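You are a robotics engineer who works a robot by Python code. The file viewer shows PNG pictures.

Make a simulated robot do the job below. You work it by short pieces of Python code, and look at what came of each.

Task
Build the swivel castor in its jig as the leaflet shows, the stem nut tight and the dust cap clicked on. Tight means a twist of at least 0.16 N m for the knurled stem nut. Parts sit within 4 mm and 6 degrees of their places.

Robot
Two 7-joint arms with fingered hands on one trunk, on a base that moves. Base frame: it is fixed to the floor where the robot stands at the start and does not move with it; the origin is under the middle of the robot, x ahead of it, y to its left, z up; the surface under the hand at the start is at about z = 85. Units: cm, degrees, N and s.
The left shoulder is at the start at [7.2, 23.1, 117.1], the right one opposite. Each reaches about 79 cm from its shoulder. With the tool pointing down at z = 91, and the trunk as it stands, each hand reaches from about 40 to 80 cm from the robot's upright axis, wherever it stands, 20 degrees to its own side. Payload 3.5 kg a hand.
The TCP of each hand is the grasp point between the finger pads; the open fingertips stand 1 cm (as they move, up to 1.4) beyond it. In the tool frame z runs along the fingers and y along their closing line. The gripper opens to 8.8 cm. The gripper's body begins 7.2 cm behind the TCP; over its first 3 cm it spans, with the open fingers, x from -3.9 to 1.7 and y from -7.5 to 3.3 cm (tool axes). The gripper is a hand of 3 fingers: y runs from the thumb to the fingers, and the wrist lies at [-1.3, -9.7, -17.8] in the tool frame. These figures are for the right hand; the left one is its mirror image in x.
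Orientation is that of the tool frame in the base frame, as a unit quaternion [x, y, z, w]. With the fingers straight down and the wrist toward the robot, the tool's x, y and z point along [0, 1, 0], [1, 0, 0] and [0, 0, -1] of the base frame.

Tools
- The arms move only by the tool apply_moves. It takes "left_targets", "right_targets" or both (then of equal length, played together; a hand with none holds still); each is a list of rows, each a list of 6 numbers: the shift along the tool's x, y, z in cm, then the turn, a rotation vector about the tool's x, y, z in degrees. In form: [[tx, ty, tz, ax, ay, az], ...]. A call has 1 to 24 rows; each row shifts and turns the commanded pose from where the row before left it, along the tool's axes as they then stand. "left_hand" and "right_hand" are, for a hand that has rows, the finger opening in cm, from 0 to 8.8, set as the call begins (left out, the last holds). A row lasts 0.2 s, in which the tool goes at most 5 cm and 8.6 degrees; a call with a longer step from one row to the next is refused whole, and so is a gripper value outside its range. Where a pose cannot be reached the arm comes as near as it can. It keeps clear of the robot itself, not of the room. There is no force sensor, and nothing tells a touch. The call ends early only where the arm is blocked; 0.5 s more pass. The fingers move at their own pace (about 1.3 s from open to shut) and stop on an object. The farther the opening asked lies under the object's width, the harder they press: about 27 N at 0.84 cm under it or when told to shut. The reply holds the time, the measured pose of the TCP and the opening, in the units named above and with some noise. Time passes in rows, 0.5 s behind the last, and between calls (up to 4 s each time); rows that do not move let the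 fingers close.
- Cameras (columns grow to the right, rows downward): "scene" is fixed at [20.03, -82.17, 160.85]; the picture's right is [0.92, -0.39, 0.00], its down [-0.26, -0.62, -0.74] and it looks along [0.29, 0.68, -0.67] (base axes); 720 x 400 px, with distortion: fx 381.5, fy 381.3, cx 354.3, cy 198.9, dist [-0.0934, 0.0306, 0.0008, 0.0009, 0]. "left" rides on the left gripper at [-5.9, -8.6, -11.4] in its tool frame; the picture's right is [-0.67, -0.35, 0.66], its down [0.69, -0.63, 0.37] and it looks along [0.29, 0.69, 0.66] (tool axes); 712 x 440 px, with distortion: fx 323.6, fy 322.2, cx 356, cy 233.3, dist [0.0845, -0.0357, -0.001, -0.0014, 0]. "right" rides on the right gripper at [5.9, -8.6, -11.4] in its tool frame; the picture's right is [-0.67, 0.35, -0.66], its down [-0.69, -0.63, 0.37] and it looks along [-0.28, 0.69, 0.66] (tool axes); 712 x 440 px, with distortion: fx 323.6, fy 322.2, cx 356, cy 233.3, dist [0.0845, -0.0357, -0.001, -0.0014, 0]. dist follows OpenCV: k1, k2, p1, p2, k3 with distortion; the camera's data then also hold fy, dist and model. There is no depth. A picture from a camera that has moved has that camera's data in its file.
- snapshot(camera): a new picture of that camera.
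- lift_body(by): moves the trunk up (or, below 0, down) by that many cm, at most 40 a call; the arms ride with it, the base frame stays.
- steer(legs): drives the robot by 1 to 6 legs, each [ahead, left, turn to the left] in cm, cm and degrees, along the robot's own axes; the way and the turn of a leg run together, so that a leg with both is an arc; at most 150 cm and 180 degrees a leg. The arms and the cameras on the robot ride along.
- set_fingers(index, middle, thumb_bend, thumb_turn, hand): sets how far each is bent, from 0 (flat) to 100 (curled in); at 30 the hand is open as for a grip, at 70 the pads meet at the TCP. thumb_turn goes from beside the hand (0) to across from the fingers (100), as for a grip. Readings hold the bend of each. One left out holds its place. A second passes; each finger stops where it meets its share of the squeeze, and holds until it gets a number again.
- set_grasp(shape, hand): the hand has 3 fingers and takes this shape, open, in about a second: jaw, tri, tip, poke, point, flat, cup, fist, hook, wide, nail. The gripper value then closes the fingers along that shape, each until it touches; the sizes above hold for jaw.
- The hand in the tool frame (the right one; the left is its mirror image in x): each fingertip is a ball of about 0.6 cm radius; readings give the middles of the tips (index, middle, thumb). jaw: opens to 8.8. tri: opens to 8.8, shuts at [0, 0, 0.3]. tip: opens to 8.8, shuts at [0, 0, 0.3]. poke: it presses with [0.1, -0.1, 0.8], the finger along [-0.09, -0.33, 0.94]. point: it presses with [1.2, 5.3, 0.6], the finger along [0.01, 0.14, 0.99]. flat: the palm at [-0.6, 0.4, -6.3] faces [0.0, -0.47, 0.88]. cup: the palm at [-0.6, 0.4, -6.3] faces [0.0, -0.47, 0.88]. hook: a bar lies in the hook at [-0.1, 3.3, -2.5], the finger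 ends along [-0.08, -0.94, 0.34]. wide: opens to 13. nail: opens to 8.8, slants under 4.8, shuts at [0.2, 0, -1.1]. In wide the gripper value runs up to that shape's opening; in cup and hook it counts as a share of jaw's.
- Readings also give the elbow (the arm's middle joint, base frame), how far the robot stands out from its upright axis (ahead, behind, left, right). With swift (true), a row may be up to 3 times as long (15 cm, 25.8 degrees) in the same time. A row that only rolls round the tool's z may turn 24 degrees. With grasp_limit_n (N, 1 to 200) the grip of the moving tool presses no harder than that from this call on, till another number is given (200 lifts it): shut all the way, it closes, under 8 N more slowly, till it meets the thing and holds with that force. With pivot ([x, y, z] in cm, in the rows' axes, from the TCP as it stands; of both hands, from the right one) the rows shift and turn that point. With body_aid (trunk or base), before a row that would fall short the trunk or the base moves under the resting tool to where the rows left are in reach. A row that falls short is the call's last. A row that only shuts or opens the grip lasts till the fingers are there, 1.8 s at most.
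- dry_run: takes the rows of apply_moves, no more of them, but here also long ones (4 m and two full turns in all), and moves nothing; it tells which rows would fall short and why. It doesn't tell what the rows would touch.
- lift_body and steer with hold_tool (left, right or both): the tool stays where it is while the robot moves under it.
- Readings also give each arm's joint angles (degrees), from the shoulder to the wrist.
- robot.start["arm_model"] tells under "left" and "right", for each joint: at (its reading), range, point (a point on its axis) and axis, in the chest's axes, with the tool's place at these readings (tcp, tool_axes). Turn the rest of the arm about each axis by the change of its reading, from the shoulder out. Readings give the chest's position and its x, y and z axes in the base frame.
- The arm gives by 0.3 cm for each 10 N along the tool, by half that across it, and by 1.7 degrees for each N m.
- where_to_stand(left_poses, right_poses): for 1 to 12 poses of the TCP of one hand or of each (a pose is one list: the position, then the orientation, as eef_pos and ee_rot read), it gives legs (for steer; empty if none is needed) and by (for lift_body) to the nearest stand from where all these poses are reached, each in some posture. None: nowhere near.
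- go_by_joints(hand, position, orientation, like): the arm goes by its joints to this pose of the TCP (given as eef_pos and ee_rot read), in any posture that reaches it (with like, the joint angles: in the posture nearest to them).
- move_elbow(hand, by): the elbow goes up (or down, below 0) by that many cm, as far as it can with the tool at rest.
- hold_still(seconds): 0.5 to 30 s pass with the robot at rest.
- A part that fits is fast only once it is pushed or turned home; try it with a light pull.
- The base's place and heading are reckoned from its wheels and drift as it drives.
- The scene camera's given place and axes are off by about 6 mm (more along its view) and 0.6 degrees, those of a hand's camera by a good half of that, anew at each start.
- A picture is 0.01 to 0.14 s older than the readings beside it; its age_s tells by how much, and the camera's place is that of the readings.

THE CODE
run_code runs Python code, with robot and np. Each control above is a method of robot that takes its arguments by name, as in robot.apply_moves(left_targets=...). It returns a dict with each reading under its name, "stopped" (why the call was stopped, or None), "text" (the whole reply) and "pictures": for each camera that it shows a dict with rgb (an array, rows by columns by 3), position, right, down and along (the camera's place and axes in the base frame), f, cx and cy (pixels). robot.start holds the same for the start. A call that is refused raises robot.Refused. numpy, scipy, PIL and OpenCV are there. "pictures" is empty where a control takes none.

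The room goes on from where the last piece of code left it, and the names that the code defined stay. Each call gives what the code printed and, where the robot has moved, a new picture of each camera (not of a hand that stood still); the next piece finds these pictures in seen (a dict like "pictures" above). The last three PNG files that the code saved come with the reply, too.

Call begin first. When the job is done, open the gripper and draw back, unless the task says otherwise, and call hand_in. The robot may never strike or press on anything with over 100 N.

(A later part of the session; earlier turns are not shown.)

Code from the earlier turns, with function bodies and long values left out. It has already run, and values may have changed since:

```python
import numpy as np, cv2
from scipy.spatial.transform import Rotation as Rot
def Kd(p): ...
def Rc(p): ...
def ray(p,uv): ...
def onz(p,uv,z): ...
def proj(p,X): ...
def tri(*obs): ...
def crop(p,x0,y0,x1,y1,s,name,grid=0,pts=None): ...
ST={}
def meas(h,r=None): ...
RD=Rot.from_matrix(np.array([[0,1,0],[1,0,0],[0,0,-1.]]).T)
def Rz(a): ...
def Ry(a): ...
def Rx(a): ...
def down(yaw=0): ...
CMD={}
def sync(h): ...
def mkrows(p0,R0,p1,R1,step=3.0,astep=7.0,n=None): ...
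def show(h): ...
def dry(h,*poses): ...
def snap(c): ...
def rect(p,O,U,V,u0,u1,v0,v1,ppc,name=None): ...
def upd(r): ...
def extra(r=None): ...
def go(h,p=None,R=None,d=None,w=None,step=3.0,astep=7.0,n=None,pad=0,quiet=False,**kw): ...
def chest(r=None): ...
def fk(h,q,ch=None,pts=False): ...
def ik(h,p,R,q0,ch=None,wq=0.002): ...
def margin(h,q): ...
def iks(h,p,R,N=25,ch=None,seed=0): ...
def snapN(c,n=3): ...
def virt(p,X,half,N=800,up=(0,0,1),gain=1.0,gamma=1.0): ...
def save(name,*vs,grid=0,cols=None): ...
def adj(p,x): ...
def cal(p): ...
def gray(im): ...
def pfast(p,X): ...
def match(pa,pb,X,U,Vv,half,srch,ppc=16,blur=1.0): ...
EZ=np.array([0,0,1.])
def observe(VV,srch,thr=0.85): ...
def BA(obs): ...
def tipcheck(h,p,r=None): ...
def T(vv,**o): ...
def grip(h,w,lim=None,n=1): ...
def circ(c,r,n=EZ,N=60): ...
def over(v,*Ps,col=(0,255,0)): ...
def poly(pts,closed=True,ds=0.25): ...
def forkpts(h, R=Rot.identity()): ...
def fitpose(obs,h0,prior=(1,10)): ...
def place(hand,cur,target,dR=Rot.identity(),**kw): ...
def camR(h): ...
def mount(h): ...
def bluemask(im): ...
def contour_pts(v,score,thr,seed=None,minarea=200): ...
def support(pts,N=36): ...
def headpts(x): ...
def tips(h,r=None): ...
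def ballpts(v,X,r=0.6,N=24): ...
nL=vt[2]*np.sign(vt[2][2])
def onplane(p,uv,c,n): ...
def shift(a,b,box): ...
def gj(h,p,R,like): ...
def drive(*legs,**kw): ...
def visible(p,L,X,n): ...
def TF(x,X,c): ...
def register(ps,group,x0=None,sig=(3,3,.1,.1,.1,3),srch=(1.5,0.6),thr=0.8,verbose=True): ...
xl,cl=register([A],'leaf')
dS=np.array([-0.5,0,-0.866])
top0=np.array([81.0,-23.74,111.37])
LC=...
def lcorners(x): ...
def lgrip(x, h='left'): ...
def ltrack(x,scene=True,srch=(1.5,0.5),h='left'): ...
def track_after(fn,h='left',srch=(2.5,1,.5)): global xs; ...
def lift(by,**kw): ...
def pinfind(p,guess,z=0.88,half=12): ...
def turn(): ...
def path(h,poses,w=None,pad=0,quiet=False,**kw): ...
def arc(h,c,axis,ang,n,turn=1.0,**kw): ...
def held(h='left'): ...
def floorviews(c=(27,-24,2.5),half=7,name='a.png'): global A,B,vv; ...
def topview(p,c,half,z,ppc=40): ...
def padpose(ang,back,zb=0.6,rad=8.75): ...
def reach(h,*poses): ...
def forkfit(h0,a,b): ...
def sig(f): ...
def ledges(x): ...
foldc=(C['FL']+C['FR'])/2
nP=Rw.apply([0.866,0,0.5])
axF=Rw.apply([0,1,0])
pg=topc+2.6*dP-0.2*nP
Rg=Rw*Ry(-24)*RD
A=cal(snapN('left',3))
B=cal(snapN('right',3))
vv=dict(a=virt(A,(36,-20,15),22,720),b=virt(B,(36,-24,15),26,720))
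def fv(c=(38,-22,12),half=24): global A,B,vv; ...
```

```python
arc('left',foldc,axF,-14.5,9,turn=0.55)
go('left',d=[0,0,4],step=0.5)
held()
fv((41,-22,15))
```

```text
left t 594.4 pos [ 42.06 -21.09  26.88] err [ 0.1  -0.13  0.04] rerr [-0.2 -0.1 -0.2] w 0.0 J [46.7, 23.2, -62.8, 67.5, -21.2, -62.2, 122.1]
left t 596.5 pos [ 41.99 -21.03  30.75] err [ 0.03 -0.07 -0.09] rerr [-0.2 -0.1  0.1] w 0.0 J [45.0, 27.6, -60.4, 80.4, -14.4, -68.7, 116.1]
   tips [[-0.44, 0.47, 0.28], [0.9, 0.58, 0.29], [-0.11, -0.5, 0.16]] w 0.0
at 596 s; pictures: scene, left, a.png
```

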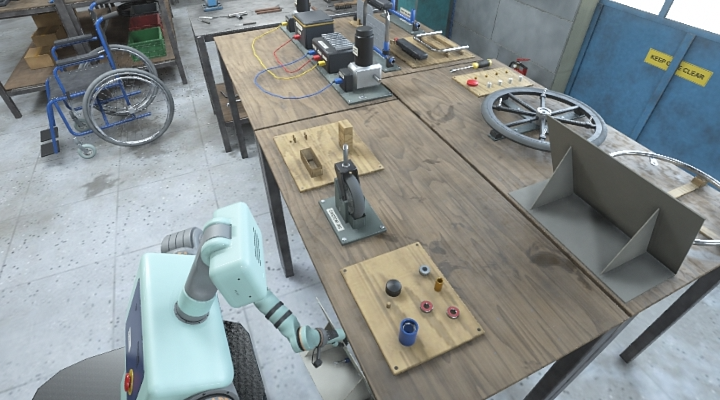

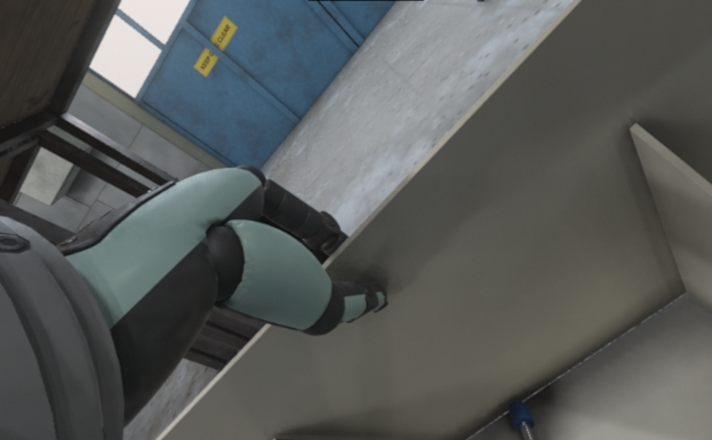

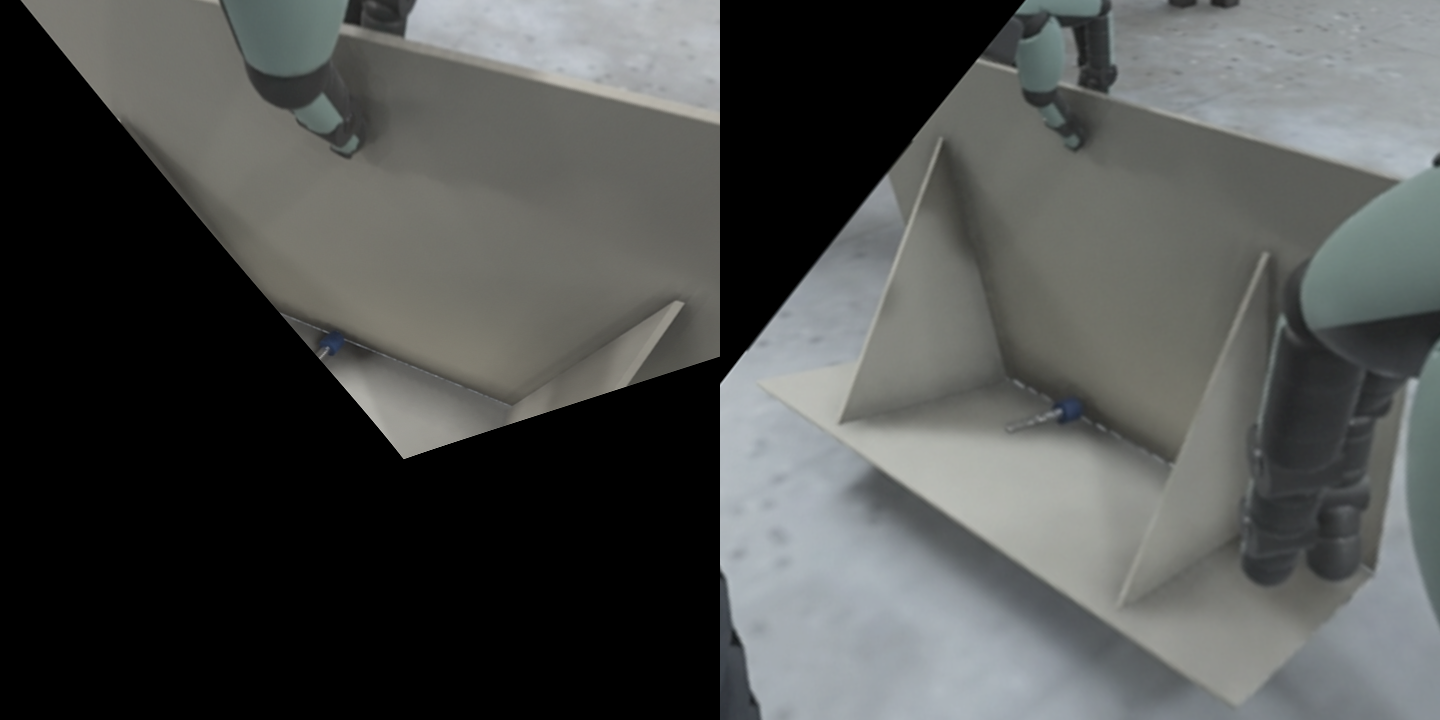

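```python
bx,by,_=ST['r']['robot x, y, heading']
go('right',[bx+25,by-38,46],Ry(15)*down(10))
Rh=Ry(-15.5)*RD
tgt=(np.array([42,-16,48]),Rh)
print(reach('left',tgt))
if reach('left',tgt):
    go('left',*tgt,step=1.0,astep=1.0)
held()
drive([-33,0,0])
held()
```

```text
right t 599.1 pos [ 12.48 -70.58  46.11] err [-0.1   0.09  0.11] rerr [ 0.1  0.1 -0. ] w 8.78 J [-42.2, 74.6, 4.3, 133.6, 23.4, -31.4, 58.8]
True
left t 603.2 pos [ 41.88 -15.94  47.95] err [-0.12  0.06 -0.05] rerr [ 0.  -0.1  0. ] w 0.0 J [43.0, 49.9, -49.3, 121.7, 12.0, -84.1, 100.6]
   tips [[-0.87, 0.42, 0.45], [0.89, 0.54, 0.41], [-0.11, -0.5, 0.16]] w 0.0
base [-45.85, -33.12, 0.6]
   tips [[-0.6, 0.51, 0.4], [0.91, 0.45, 0.32], [-0.11, -0.5, 0.16]] w 0.0
at 606 s; pictures: scene, right, left
```

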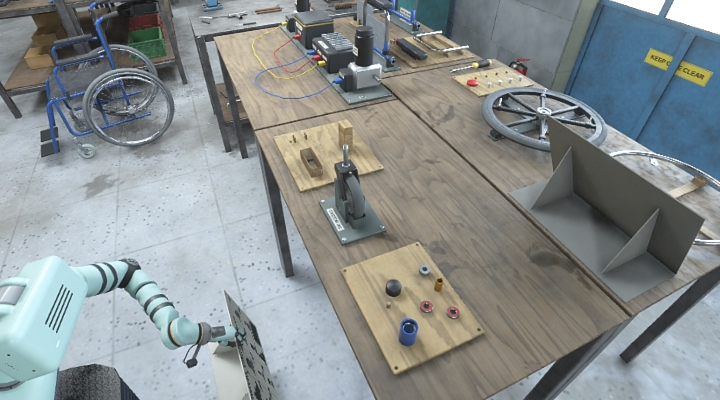

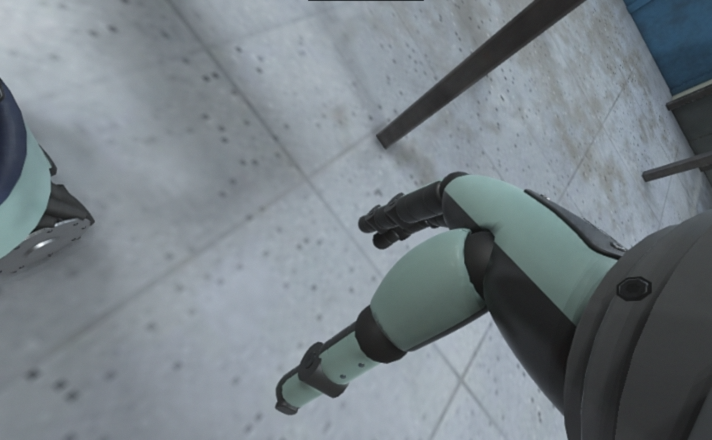

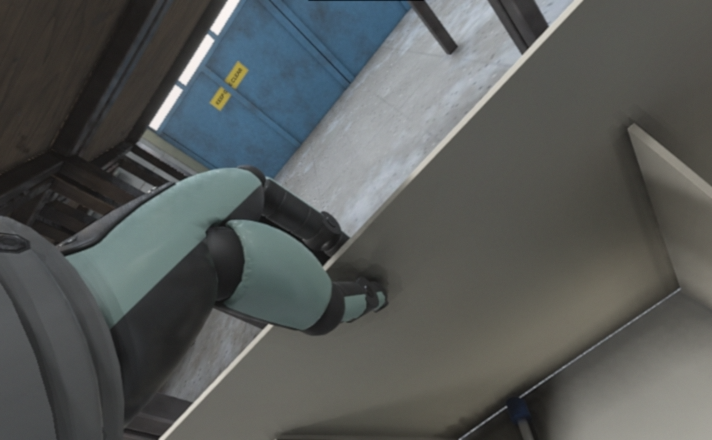

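```python
lift(20)
held();print(meas('left'))
lift(15)
held();print(meas('left'))
r=ST['r'];print(r['left_joint angles'],r['right_joint angles'],r['right_eef_pos'])
```

```text
chest [-43.17, -33.2, 112.44] [-20.3, 25.2]
   tips [[-0.6, 0.51, 0.4], [0.91, 0.45, 0.32], [-0.11, -0.5, 0.16]] w 0.0
(array([  8.78, -16.65,  67.78]), Rotation.from_matrix(array([[-0.001,  0.964,  0.265],
                            [ 1.   ,  0.002, -0.004],
                            [-0.004,  0.265, -0.964]])))
chest [-47.42, -33.24, 127.84] [-35.3, 10.2]
   tips [[-0.6, 0.51, 0.4], [0.91, 0.45, 0.32], [-0.11, -0.5, 0.16]] w 0.0
(array([  8.89, -16.72,  82.96]), Rotation.from_matrix(array([[ 0.002,  0.964,  0.265],
                            [ 1.   , -0.003,  0.004],
                            [ 0.005,  0.265, -0.964]])))
[16.0, 1.1, -8.7, 79.3, 1.3, -48.4, 31.5] [-13.2, 72.9, -32.0, 113.8, 49.9, -43.3, 45.2] [-20.61, -71.22, 80.99]
at 611 s; pictures: scene, right, left
```

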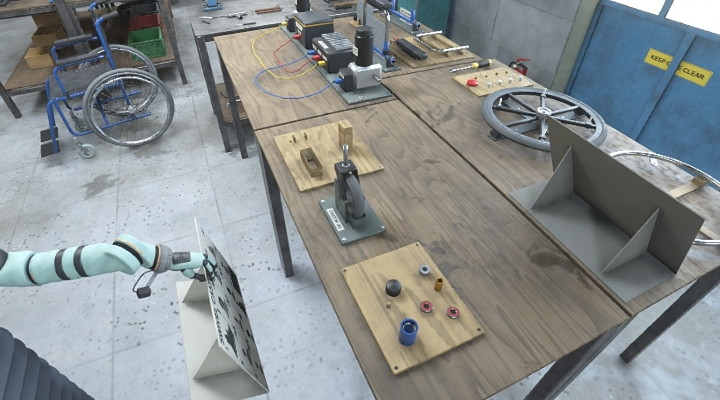

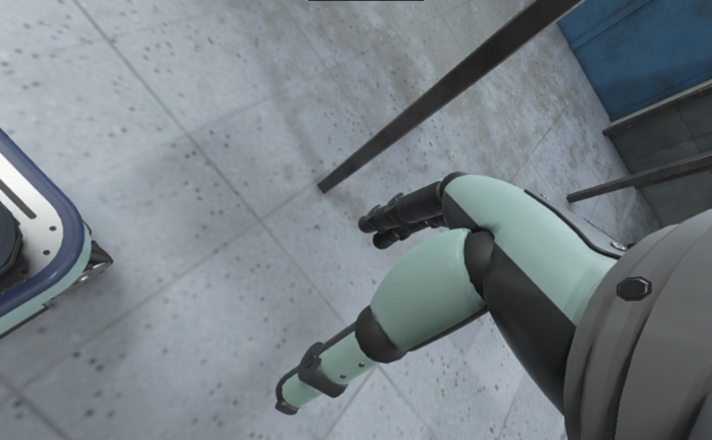

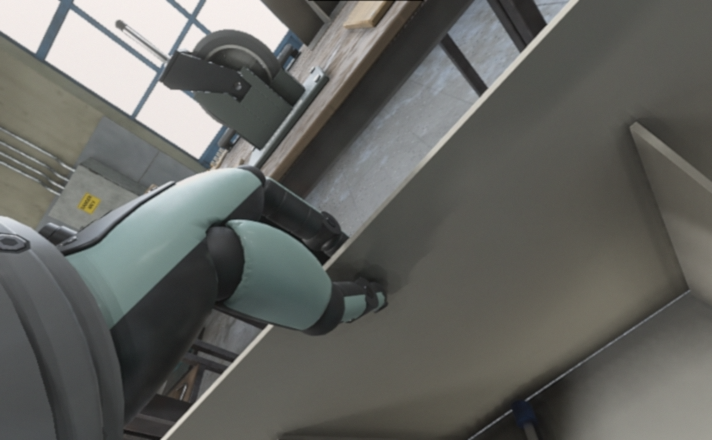

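```python
S=cal(snapN('scene',2))
for k,uv in dict(darkA=(512,195),darkB=(625,302),trayA=(345,270),trayB=(417,243),trayC=(483,333),trayD=(395,373),jigA=(343,243),jigB=(385,229),jigC=(321,203),seamR=(632,316),seamL=(397,98),ltB=(384,166),edgeR=(510,385)).items():
    print(k,np.round(onz(S,uv,85.3),1))
bx,by,_=ST['r']['robot x, y, heading']
q=np.array(ST['r']['left_joint angles'])
for z in (90,100,110,120,130):
    q,e=ik('left',np.array([bx+57,by+15,z]),Rh,q);print(z,np.round(q),round(e,2),round(margin('left',q)),np.round(fk('left',q,None,True)[2][3]))
print(reach('left',*[([bx+57,by+15,z],Rh) for z in (90,100,110,120,130)]))
```

```text
darkA [ 96.3 -24.   85.3]
darkB [ 96.2 -64.4  85.3]
trayA [ 40.4 -29.3  85.3]
trayB [ 60.7 -28.8  85.3]
trayC [ 60.9 -56.5  85.3]
trayD [ 39.8 -56.4  85.3]
jigA [ 43.2 -21.2  85.3]
jigB [ 55.3 -21.1  85.3]
jigC [43.1 -4.7 85.3]
seamR [ 94.5 -67.6  85.3]
seamL [93.1 42.4 85.3]
ltB [67.5  3.6 85.3]
edgeR [ 59.  -67.7  85.3]
90 [ 22.  -1.  -6.  85.   6. -62.  32.] 0.0 22 [-31. -11. 100.]
100 [ 27.  -5.  -0.  98.  14. -83.  31.] 0.0 18 [-28. -13. 102.]
110 [  39.  -10.    7.  104.   19. -103.   32.] 0.0 13 [-24. -16. 105.]
120 [  55.  -13.   16.  104.   22. -121.   35.] 0.0 10 [-20. -19. 111.]
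130 [  73.  -13.   26.   99.   24. -134.   39.] 0.0 10 [-16. -21. 119.]
True
at 611 s; pictures: scene
```

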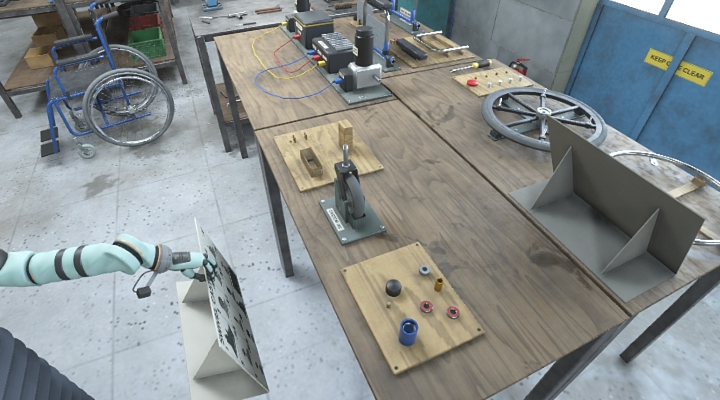

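```python
upd(robot.move_elbow(hand='left',by=10));extra();print(ST['r']['left_joint angles'],ST['r']['left_elbow']);print(meas('left')[0],CMD['left'][0])
tg=[(np.array([bx+57,by+15,z]),Rh) for z in (100,115,130)]
if reach('left',*tg):
    go('left',*tg[-1],step=1.5,astep=1.0)
held()
lift(9)
held();print(meas('left')[0],ST['r']['left_joint angles'],ST['r']['left_elbow'])
```

```text
[40.6, 35.8, -67.5, 81.0, 10.9, -57.0, 99.6] [-23.25, 4.12, 109.02]
[  8.77 -16.58  82.98] [  8.89 -16.72  82.96]
left t 620.5 pos [ 10.78 -17.72 130.1 ] err [-0.4  0.4  0.1] rerr [-0.6 -0.2  0. ] w 0.0 J [82.9, 53.3, -45.0, 101.1, 85.8, -106.6, 91.0]
   tips [[-0.71, 0.43, 0.4], [0.91, 0.45, 0.32], [-0.11, -0.5, 0.16]] w 0.0
chest [-48.14, -33.24, 136.94] [-44.3, 1.2]
   tips [[-0.71, 0.43, 0.4], [0.91, 0.45, 0.32], [-0.11, -0.5, 0.16]] w 0.0
[ 11.08 -17.64 138.89] [85.1, 54.9, -51.7, 99.1, 85.3, -99.9, 89.6] [-17.6, 6.69, 143.41]
at 622 s; pictures: scene, right, left
```

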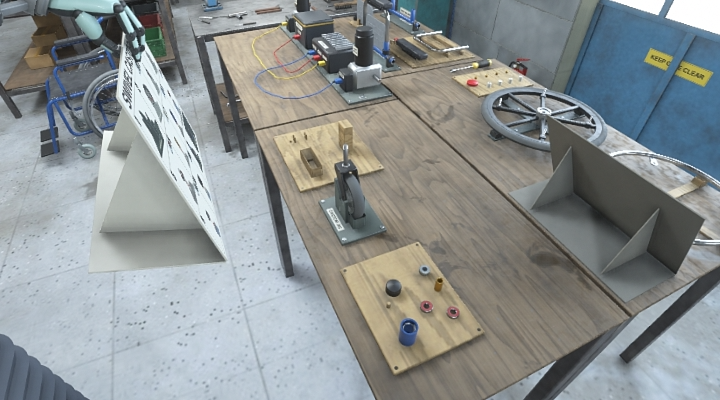

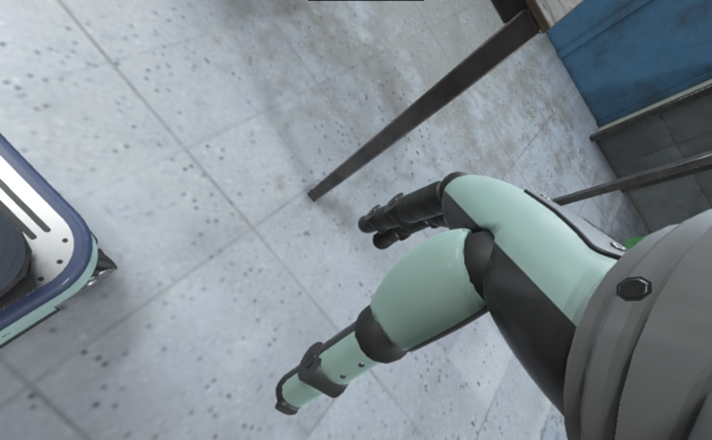

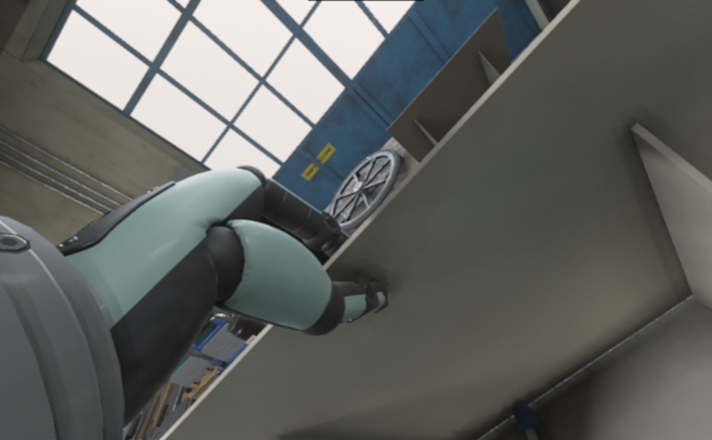

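```python
gj('right',[bx+32,by-36,118],down(20),[50,90,-60,125,90,-60,50])
r=ST['r'];print(r['right_elbow'],r['stands out'])
held()
drive([25,-8,0])
held()
```

```text
like [ 49. 121. -70. 138.  85. -28.  34.] 0.0
right t 624.6 pos [-13.69 -69.08 118.05] err [0.13 0.04 0.05] rerr [-0.1  0.2 -0. ] w 8.78 J [45.1, 121.6, -66.1, 138.8, 86.1, -28.0, 33.4]
[-45.17, -84.31, 150.23] [59.7, 25.3, 46.5, 58.6]
   tips [[-0.71, 0.43, 0.4], [0.91, 0.45, 0.32], [-0.11, -0.5, 0.16]] w 0.0
base [-20.63, -40.7, 0.6]
   tips [[-0.57, 0.3, 0.25], [1.01, 0.48, 0.27], [-0.03, -0.62, 0.21]] w 0.0
at 627 s; pictures: scene, right, left
```

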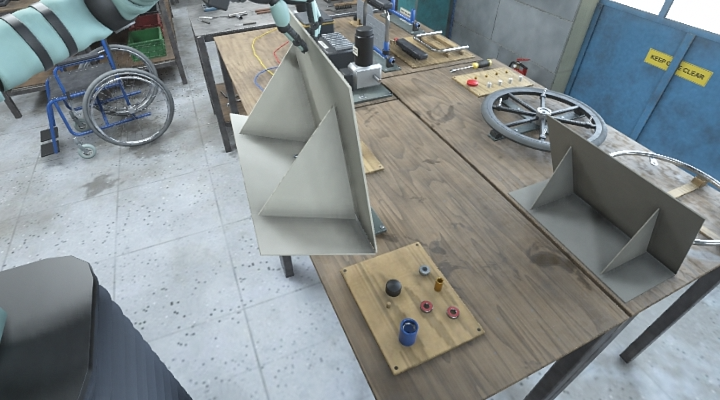

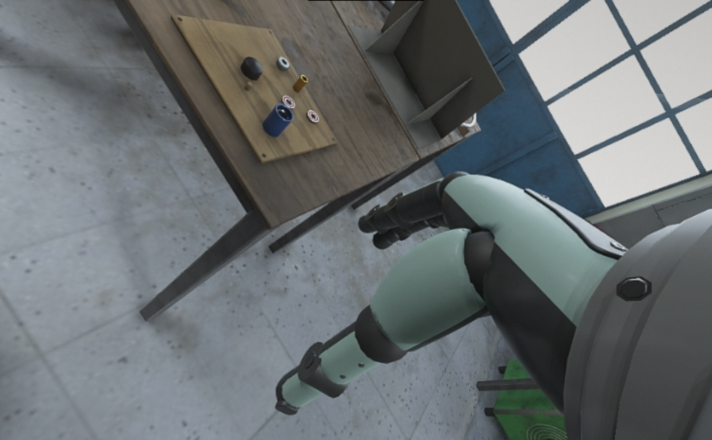

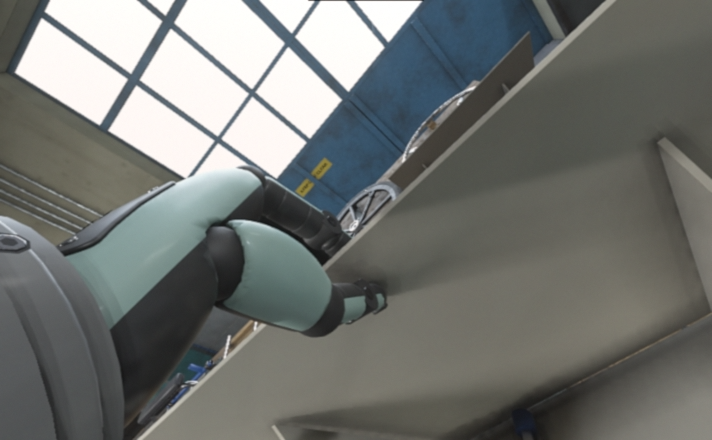

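```python
bx,by,_=ST['r']['robot x, y, heading']
t=(np.array([bx+44,by-26,114]),down(30))
print(reach('right',t))
go('right',*t)
r=ST['r'];print(r['right_elbow'],r['stands out'],meas('left')[0])
drive([28.5,0,0])
held();print(meas('left')[0])
```

```text
True
right t 629.6 pos [ 23.2  -66.71 114.17] err [-0.17 -0.01  0.17] rerr [-0.  -0.3 -0.2] w 8.78 J [52.3, 83.8, -61.5, 121.0, 81.1, -51.4, 42.8]
[-5.15, -91.98, 138.03] [59.8, 25.9, 46.5, 58.5] [ 35.96 -25.36 139.06]
base [8.08, -40.24, 0.6]
   tips [[-0.45, 0.5, 0.43], [1.04, 0.33, 0.37], [0.0, -0.53, 0.22]] w 0.0
[ 64.67 -24.77 138.84]
at 632 s; pictures: scene, right, left
```

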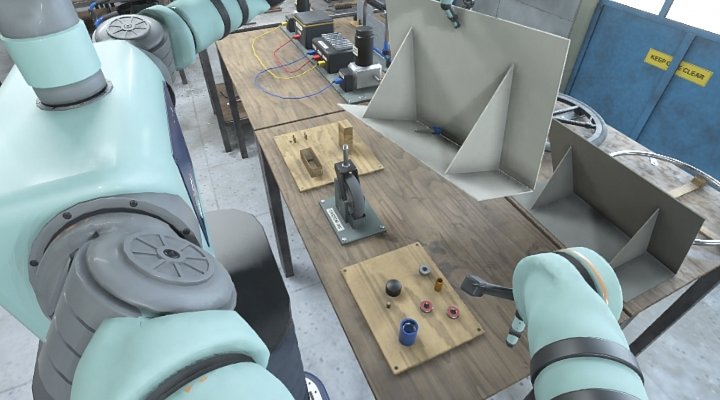

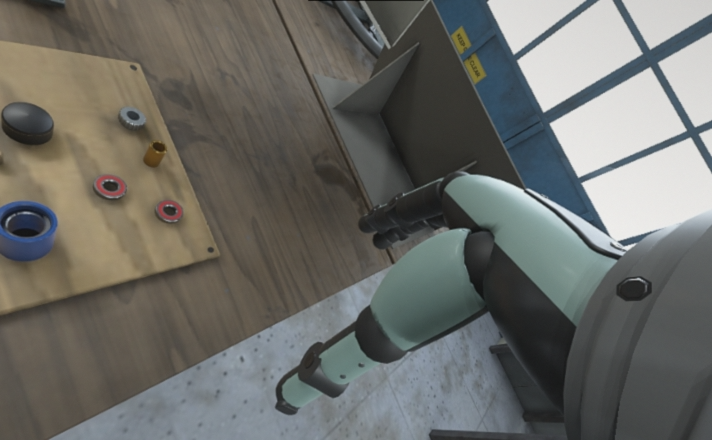

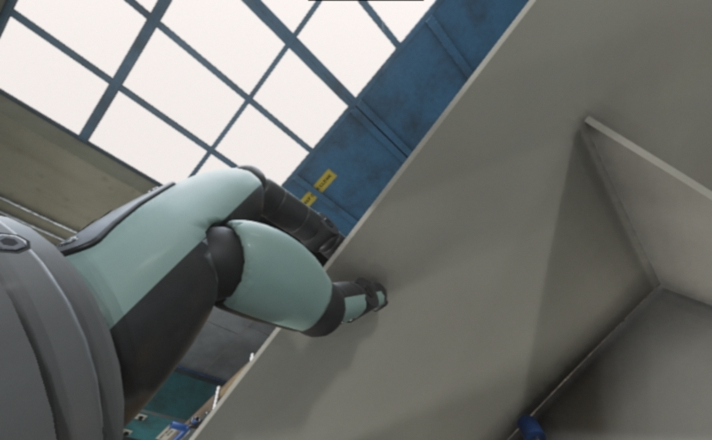

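```python
t=(np.array([81,-25,131]),Rh)
if reach('left',t): go('left',*t,step=1.0,astep=1.0)
lift(-13)
held();print(meas('left')[0],ST['r']['left_joint angles'],ST['r']['left_elbow'],meas('right')[0])
robot.hold_still(seconds=2)
S=cal(snapN('scene',2))
save('a.png',virt(S,(78,-25,98),32,720),grid=50)
```

```text
left t 637.1 pos [ 80.87 -25.13 131.24] err [-0.13 -0.13  0.24] rerr [-0.  -0.1  0.1] w 0.0 J [86.7, 29.8, -53.4, 44.8, 67.7, -68.1, 53.2]
chest [7.1, -40.49, 123.71] [-31.1, 14.3]
   tips [[-0.35, 0.41, 0.34], [0.84, 0.52, 0.42], [0.06, -0.46, 0.11]] w 0.0
[ 80.86 -24.96 118.38] [79.9, 25.4, -26.8, 54.6, 51.8, -82.7, 51.8] [42.2, -12.67, 121.64] [ 51.59 -66.27 101.21]
at 641 s; pictures: scene, right, left, a.png
```

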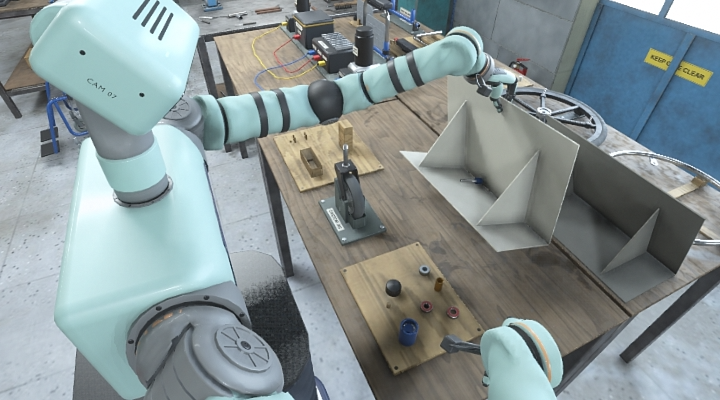

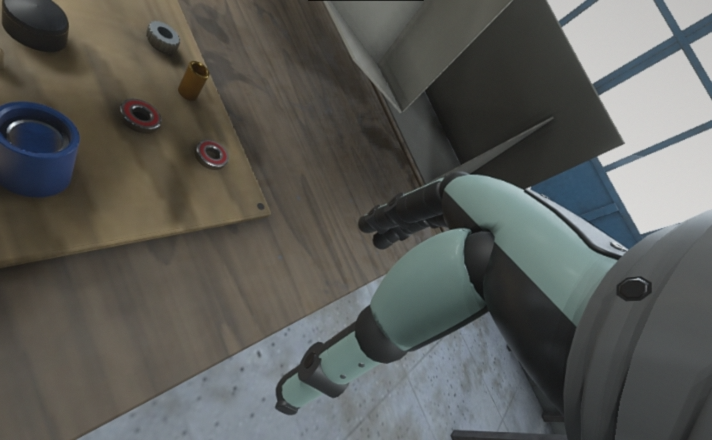

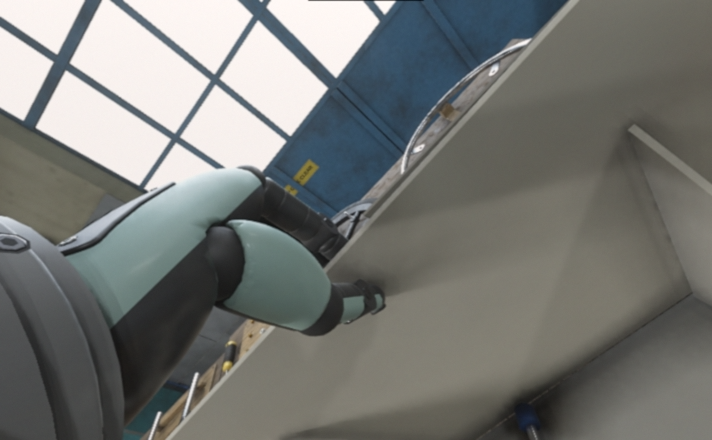

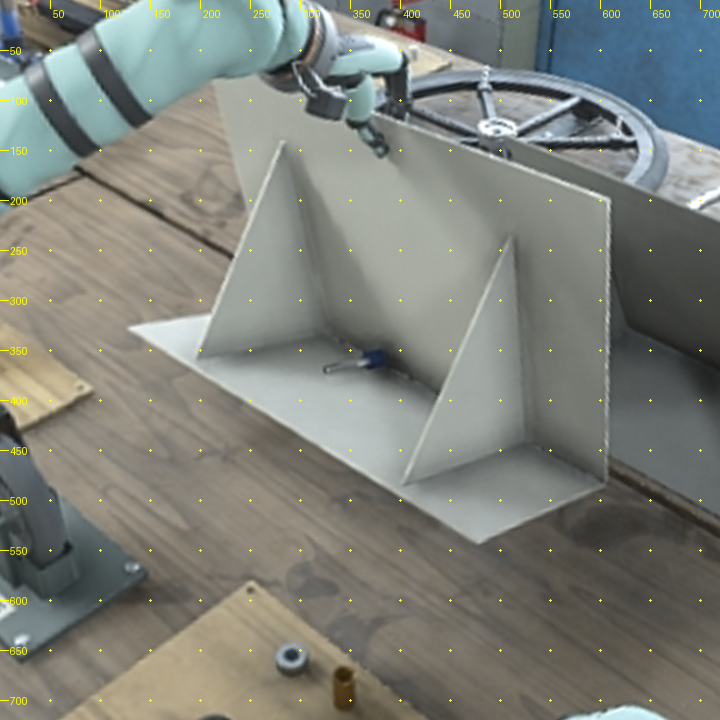

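```python
from scipy.optimize import least_squares
gh=top0+2.6*dS-0.2*nL   # grip point in the home frame
def standfit(obs,r0,useg=True):
    def xof(z): 
        R=Rot.from_rotvec(z[:3],degrees=True)
        t=meas('left')[0]+z[3:6]-R.apply(gh-cl)-cl
        return np.r_[t,z[:3]]
    def f(z):
        x=xof(z);o=[]
        for v,k,uv in obs: o+=list(pfast(v,TF(x,LC[k],cl).reshape(1,3))[0]-uv)
        return np.r_[o,z[3:6]*(6 if useg else 0.01)]
    s=least_squares(f,np.r_[r0,0,0,0]);print('res',np.round(s.fun,1));return xof(s.x)
v=virt(S,(78,-25,98),32,720)
r0=(Ry(15)*Rz(180)).as_rotvec(degrees=True)
xh=standfit([(v,'TL',(608,200)),(v,'FL',(606,482)),(v,'EL',(478,542)),(v,'ER',(128,328))],r0)
print(lcorners(xh))
t=(np.array([56,-60,104]),down(70))
if reach('right',t): go('right',*t)
```

```text
res [ 0.8 -1.  -0.7 -0.7 -0.4  1.5  0.7 -0.1 -0.6  0.6 -0.9]
{'TL': array([ 80.82, -45.83, 121.42]), 'TR': array([ 80.06,  -3.78, 120.22]), 'FL': array([ 86.41, -46.32,  91.65]), 'FR': array([85.66, -4.54, 90.46]), 'EL': array([ 68.34, -46.57,  97.83]), 'ER': array([67.58, -4.69, 96.63])}
right t 642.9 pos [ 56.04 -60.01 103.75] err [ 0.04 -0.01 -0.25] rerr [-0.1  0.2  0.3] w 8.78 J [58.8, 68.6, -51.7, 102.7, 120.4, -69.1, -10.4]
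at 643 s; pictures: scene, right
```

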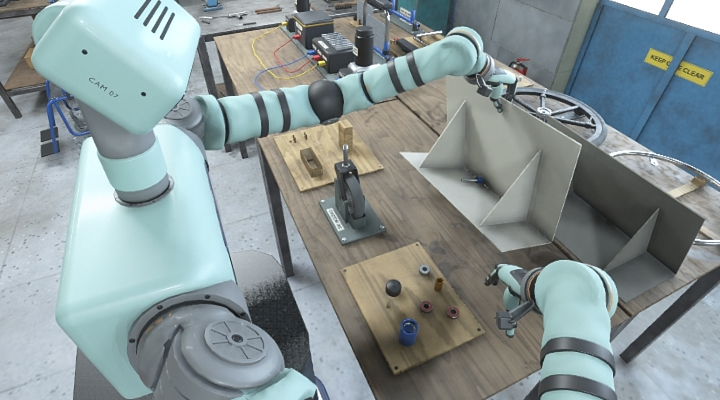

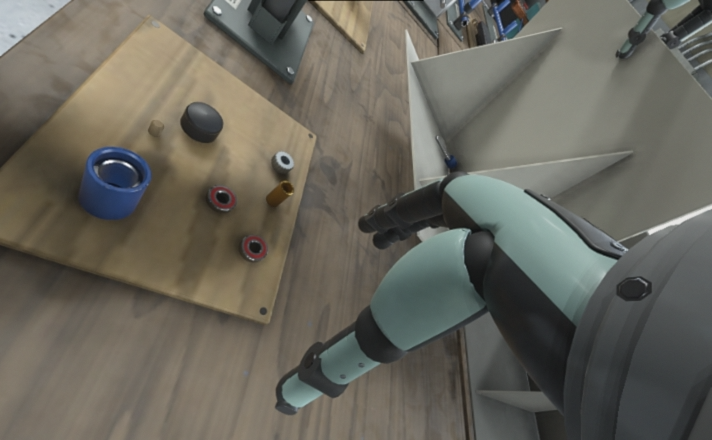

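```python
upd(robot.move_elbow(hand='left',by=4));extra();print(ST['r']['left_joint angles'],ST['r']['left_elbow'])
t=(np.array([82.3,-25,112.6]),Rh)
if reach('left',t): go('left',*t,step=0.7)
print(ST['r']['left_elbow'])
for i in range(2):
    go('left',d=[0,0,-0.35],step=0.35)
def sv(c=(74,-25,92),half=26):
    global S,B,vv
    S=cal(snapN('scene',2));B=cal(snapN('right',2))
    vv=dict(s=virt(S,c,half,720),b=virt(B,c,half,720,gamma=.8));save('a.png',*vv.values(),grid=50)
sv((78,-25,96),30)
```

```text
[85.6, 33.2, -47.2, 55.2, 64.5, -75.8, 58.5] [42.03, -10.76, 125.02]
left t 646.5 pos [ 82.3  -25.07 112.45] err [ 0.   -0.07 -0.15] rerr [-0.  -0.1  0.1] w 0.0 J [81.9, 29.9, -48.6, 49.9, 59.1, -67.1, 55.6]
[42.2, -11.28, 122.4]
left t 647.2 pos [ 82.17 -25.06 112.28] err [-0.13 -0.06  0.03] rerr [-0.1 -0.2  0.1] w 0.0 J [81.8, 29.7, -48.6, 49.6, 58.9, -66.7, 55.4]
left t 647.8 pos [ 82.1  -25.14 112.37] err [-0.2  -0.14  0.47] rerr [-0.1 -0.3  0.1] w 0.0 J [81.6, 29.8, -48.6, 49.8, 58.7, -66.4, 55.4]
at 648 s; pictures: scene, left, a.png
```

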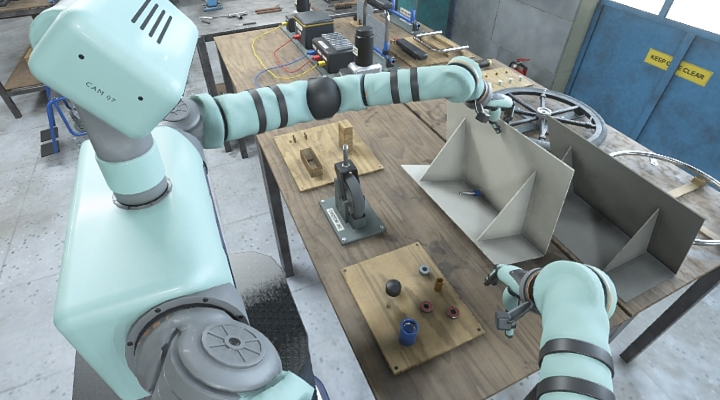

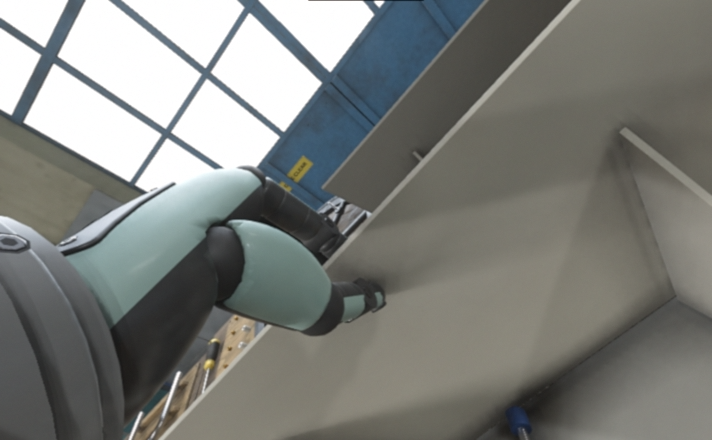

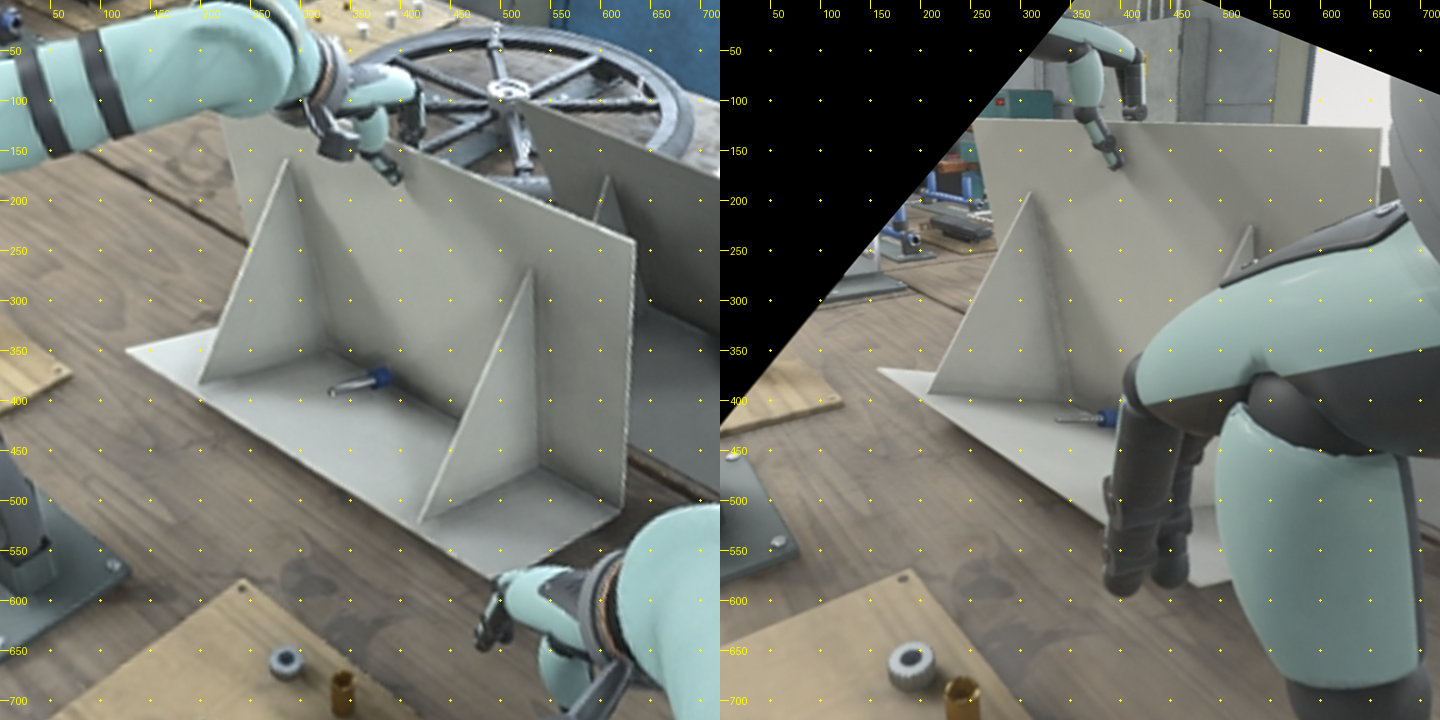

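```python
go('left',d=[0,0,0.35],step=0.35)
xh=standfit([(vv['s'],'TL',(635,243)),(vv['s'],'FL',(622,511)),(vv['s'],'ER',(125,351)),(vv['b'],'ER',(157,369)),(vv['b'],'TR',(253,119)),(vv['b'],'TL',(662,128))],r0)
C=lcorners(xh);print(C)
foldc=(C['FL']+C['FR'])/2;axF=(C['FR']-C['FL']);axF[2]=0;axF/=np.linalg.norm(axF)
e=(C['EL']+C['ER'])/2-foldc;tilt=np.degrees(np.arcsin(e[2]/np.linalg.norm(e)));print(foldc,axF,tilt, np.linalg.norm(np.cross(meas('left')[0]-foldc,axF)))
```

```text
left t 648.3 pos [ 82.08 -25.11 112.36] err [-0.22 -0.11  0.11] rerr [-0.1 -0.2  0.1] w 0.0 J [81.8, 29.8, -48.5, 49.8, 58.8, -66.7, 55.4]
res [-1.5  0.7 -2.8 -0.3 -1.7  1.8  3.7  0.3 -0.3 -1.   2.6 -1.3  0.1  1.8 -1.6]
{'TL': array([ 82.87, -45.84, 114.74]), 'TR': array([ 80.66,  -3.82, 114.64]), 'FL': array([ 88.57, -45.34,  84.99]), 'FR': array([86.37, -3.6 , 84.89]), 'EL': array([ 70.5 , -46.38,  91.08]), 'ER': array([68.3 , -4.54, 90.99])}
[ 87.47 -24.47  84.94] [-0.053  0.999  0.   ] 18.613232433896737 27.94980823577552
at 648 s; pictures: scene
```

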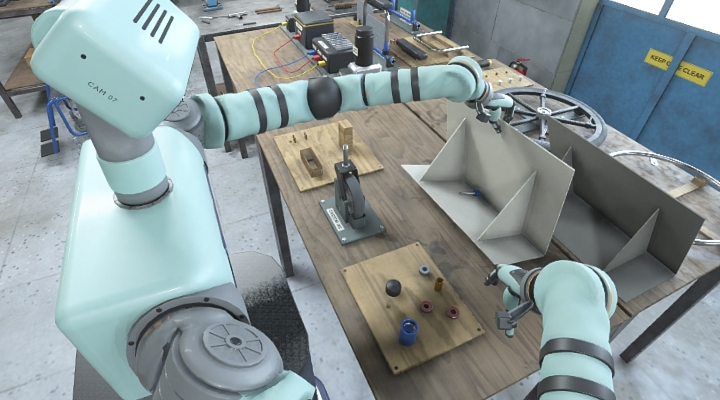

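```python
arc('left',foldc,axF,-17.6,14,turn=0.55)
held();print(ST['r']['left_elbow'])
t=(np.array([54,-58,105]),Rz(62)*Ry(0)*RD)
if reach('right',t): go('right',*t)
sv((76,-25,92),24)
```

```text
left t 651.4 pos [ 74.19 -25.36 109.28] err [-0.11  0.06 -0.12] rerr [ 0.2  0.3 -0.1] w 0.0 J [66.2, 42.0, -49.9, 89.1, 43.6, -76.4, 81.1]
   tips [[-0.59, 0.53, 0.29], [0.92, 0.64, 0.24], [-0.04, -0.49, 0.22]] w 0.0
[38.43, -3.29, 116.66]
right t 652.3 pos [ 53.97 -57.88 104.73] err [-0.03  0.12 -0.27] rerr [-0.1  0.3 -0. ] w 8.78 J [60.8, 71.1, -53.7, 112.1, 110.3, -64.5, 7.2]
at 652 s; pictures: scene, right, left, a.png
```

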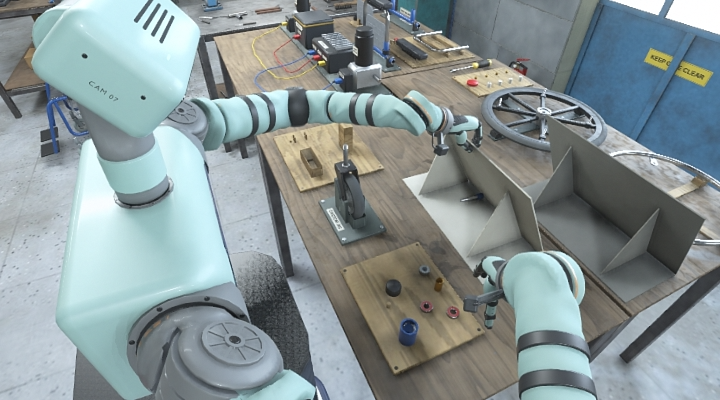

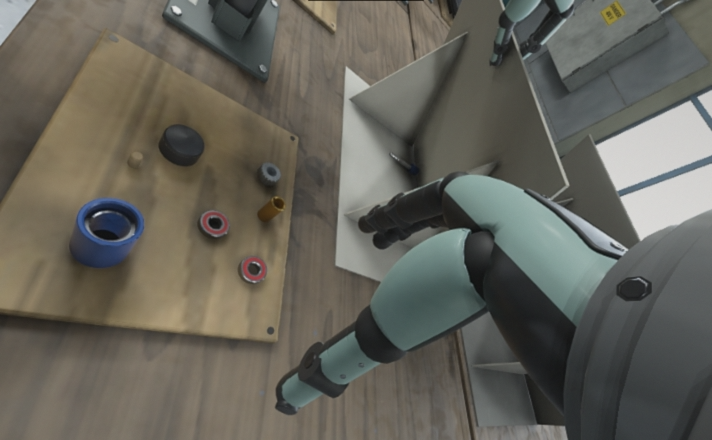

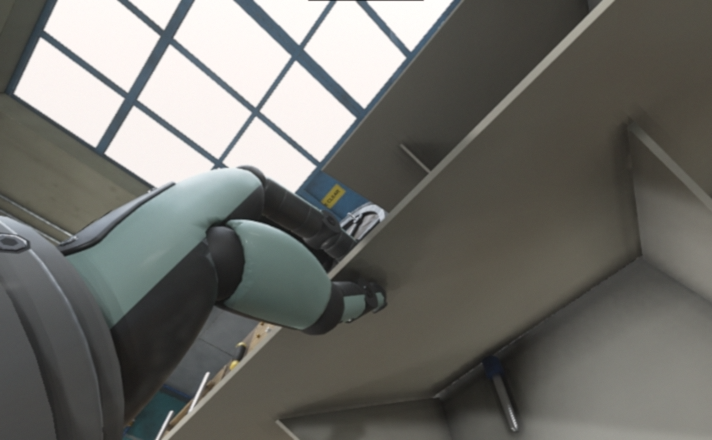

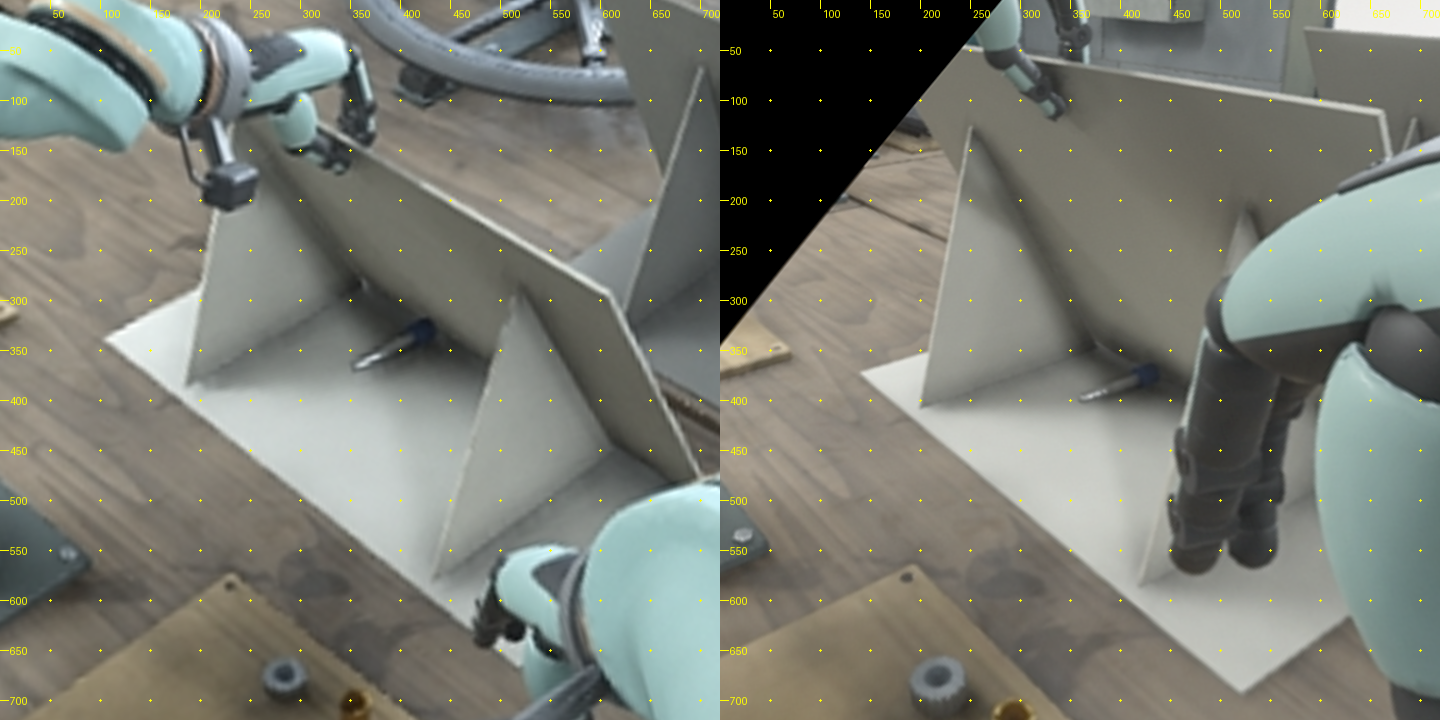

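```python
upd(robot.move_elbow(hand='left',by=5));extra();print(ST['r']['left_elbow'])
arc('left',foldc,axF,-0.8,1,turn=0.55)
outv=np.cross(EZ,axF);print(outv)
edgec=foldc+19.1*outv;edgec[2]=85
arc('left',edgec,axF,-5,8,turn=0.55)
upd(robot.hold_still(seconds=2))
held();print(ST['r']['left_elbow'])
sv((74,-25,92),24)
```

```text
[38.84, -2.47, 120.96]
left t 653.8 pos [ 73.69 -25.45 109.29] err [-0.27 -0.01  0.07] rerr [-0.1  0.  -0.2] w 0.0 J [74.6, 47.9, -64.6, 90.8, 45.5, -71.4, 91.2]
[-0.999 -0.053  0.   ]
left t 655.9 pos [ 71.71 -25.56 109.45] err [-0.12 -0.01 -0.16] rerr [-0.1 -0.1 -0.4] w 0.0 J [72.2, 50.1, -64.4, 98.0, 41.5, -75.0, 96.6]
   tips [[-0.49, 0.47, 0.33], [0.92, 0.64, 0.24], [0.04, -0.52, 0.19]] w 0.0
[37.98, -0.78, 120.75]
at 658 s; pictures: scene, left, a.png
```

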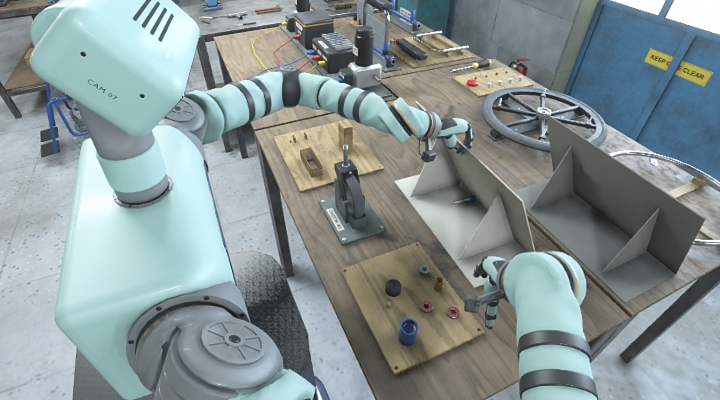

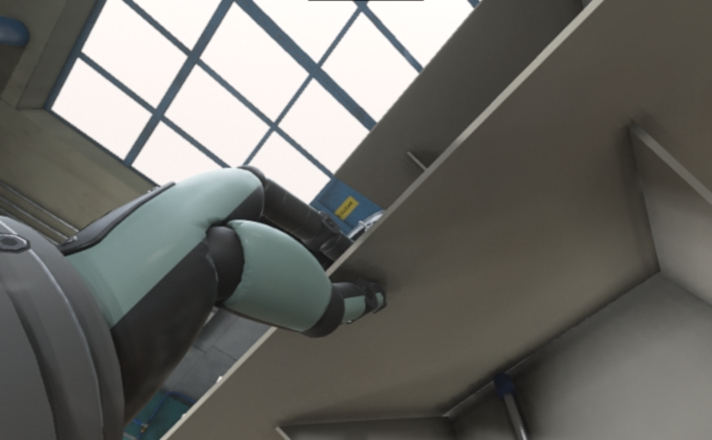

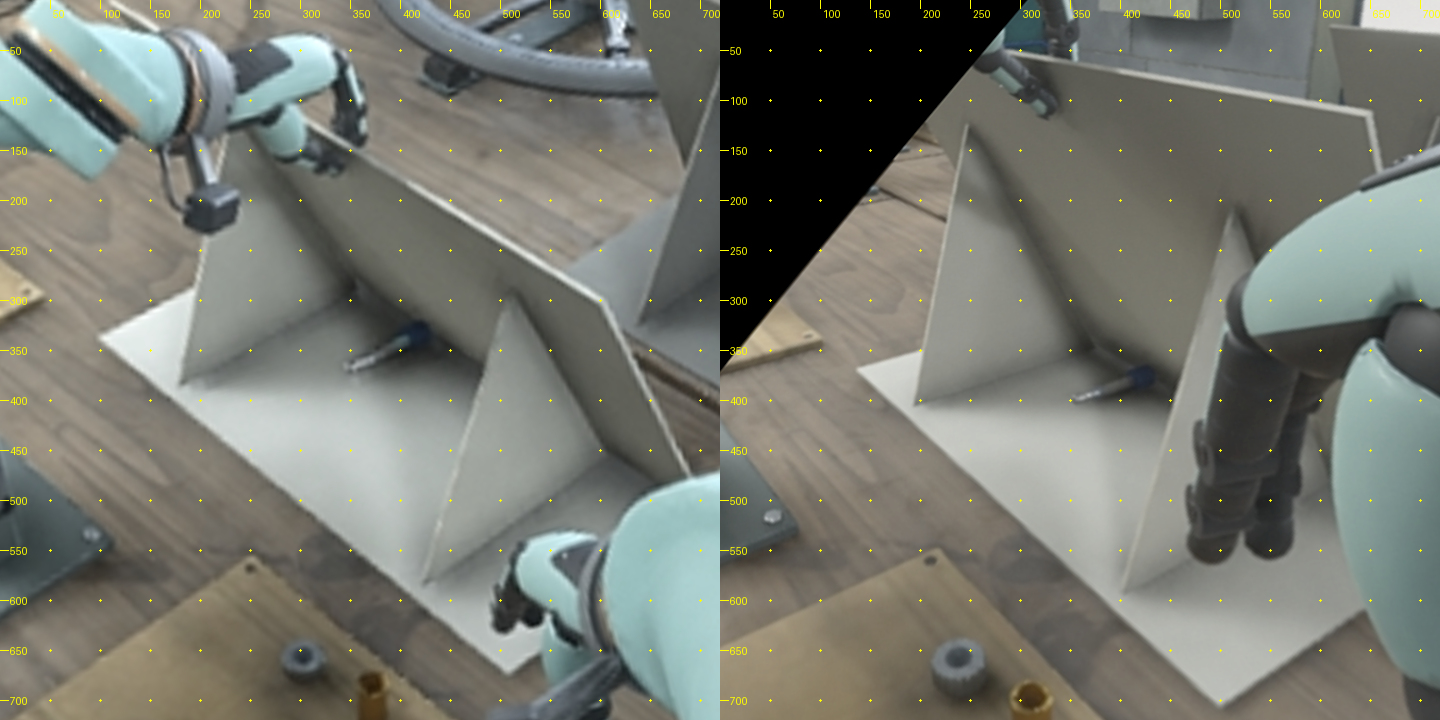

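```python
go('left',d=-outv*3.5,step=0.5)
go('left',d=[0,0,-0.55],step=0.3)
sv((76,-25,92),24)
```

```text
left t 659.6 pos [ 75.28 -25.38 109.35] err [-0.04 -0.01 -0.26] rerr [-0.1 -0.1 -0.4] w 0.0 J [74.1, 46.7, -64.7, 88.0, 40.9, -68.2, 90.9]
left t 660.3 pos [ 75.22 -25.18 109.13] err [-0.1   0.19  0.07] rerr [-0.1 -0.3 -0.4] w 0.02 J [73.6, 46.5, -64.7, 87.9, 40.0, -67.8, 91.1]
at 660 s; pictures: scene, left, a.png
```

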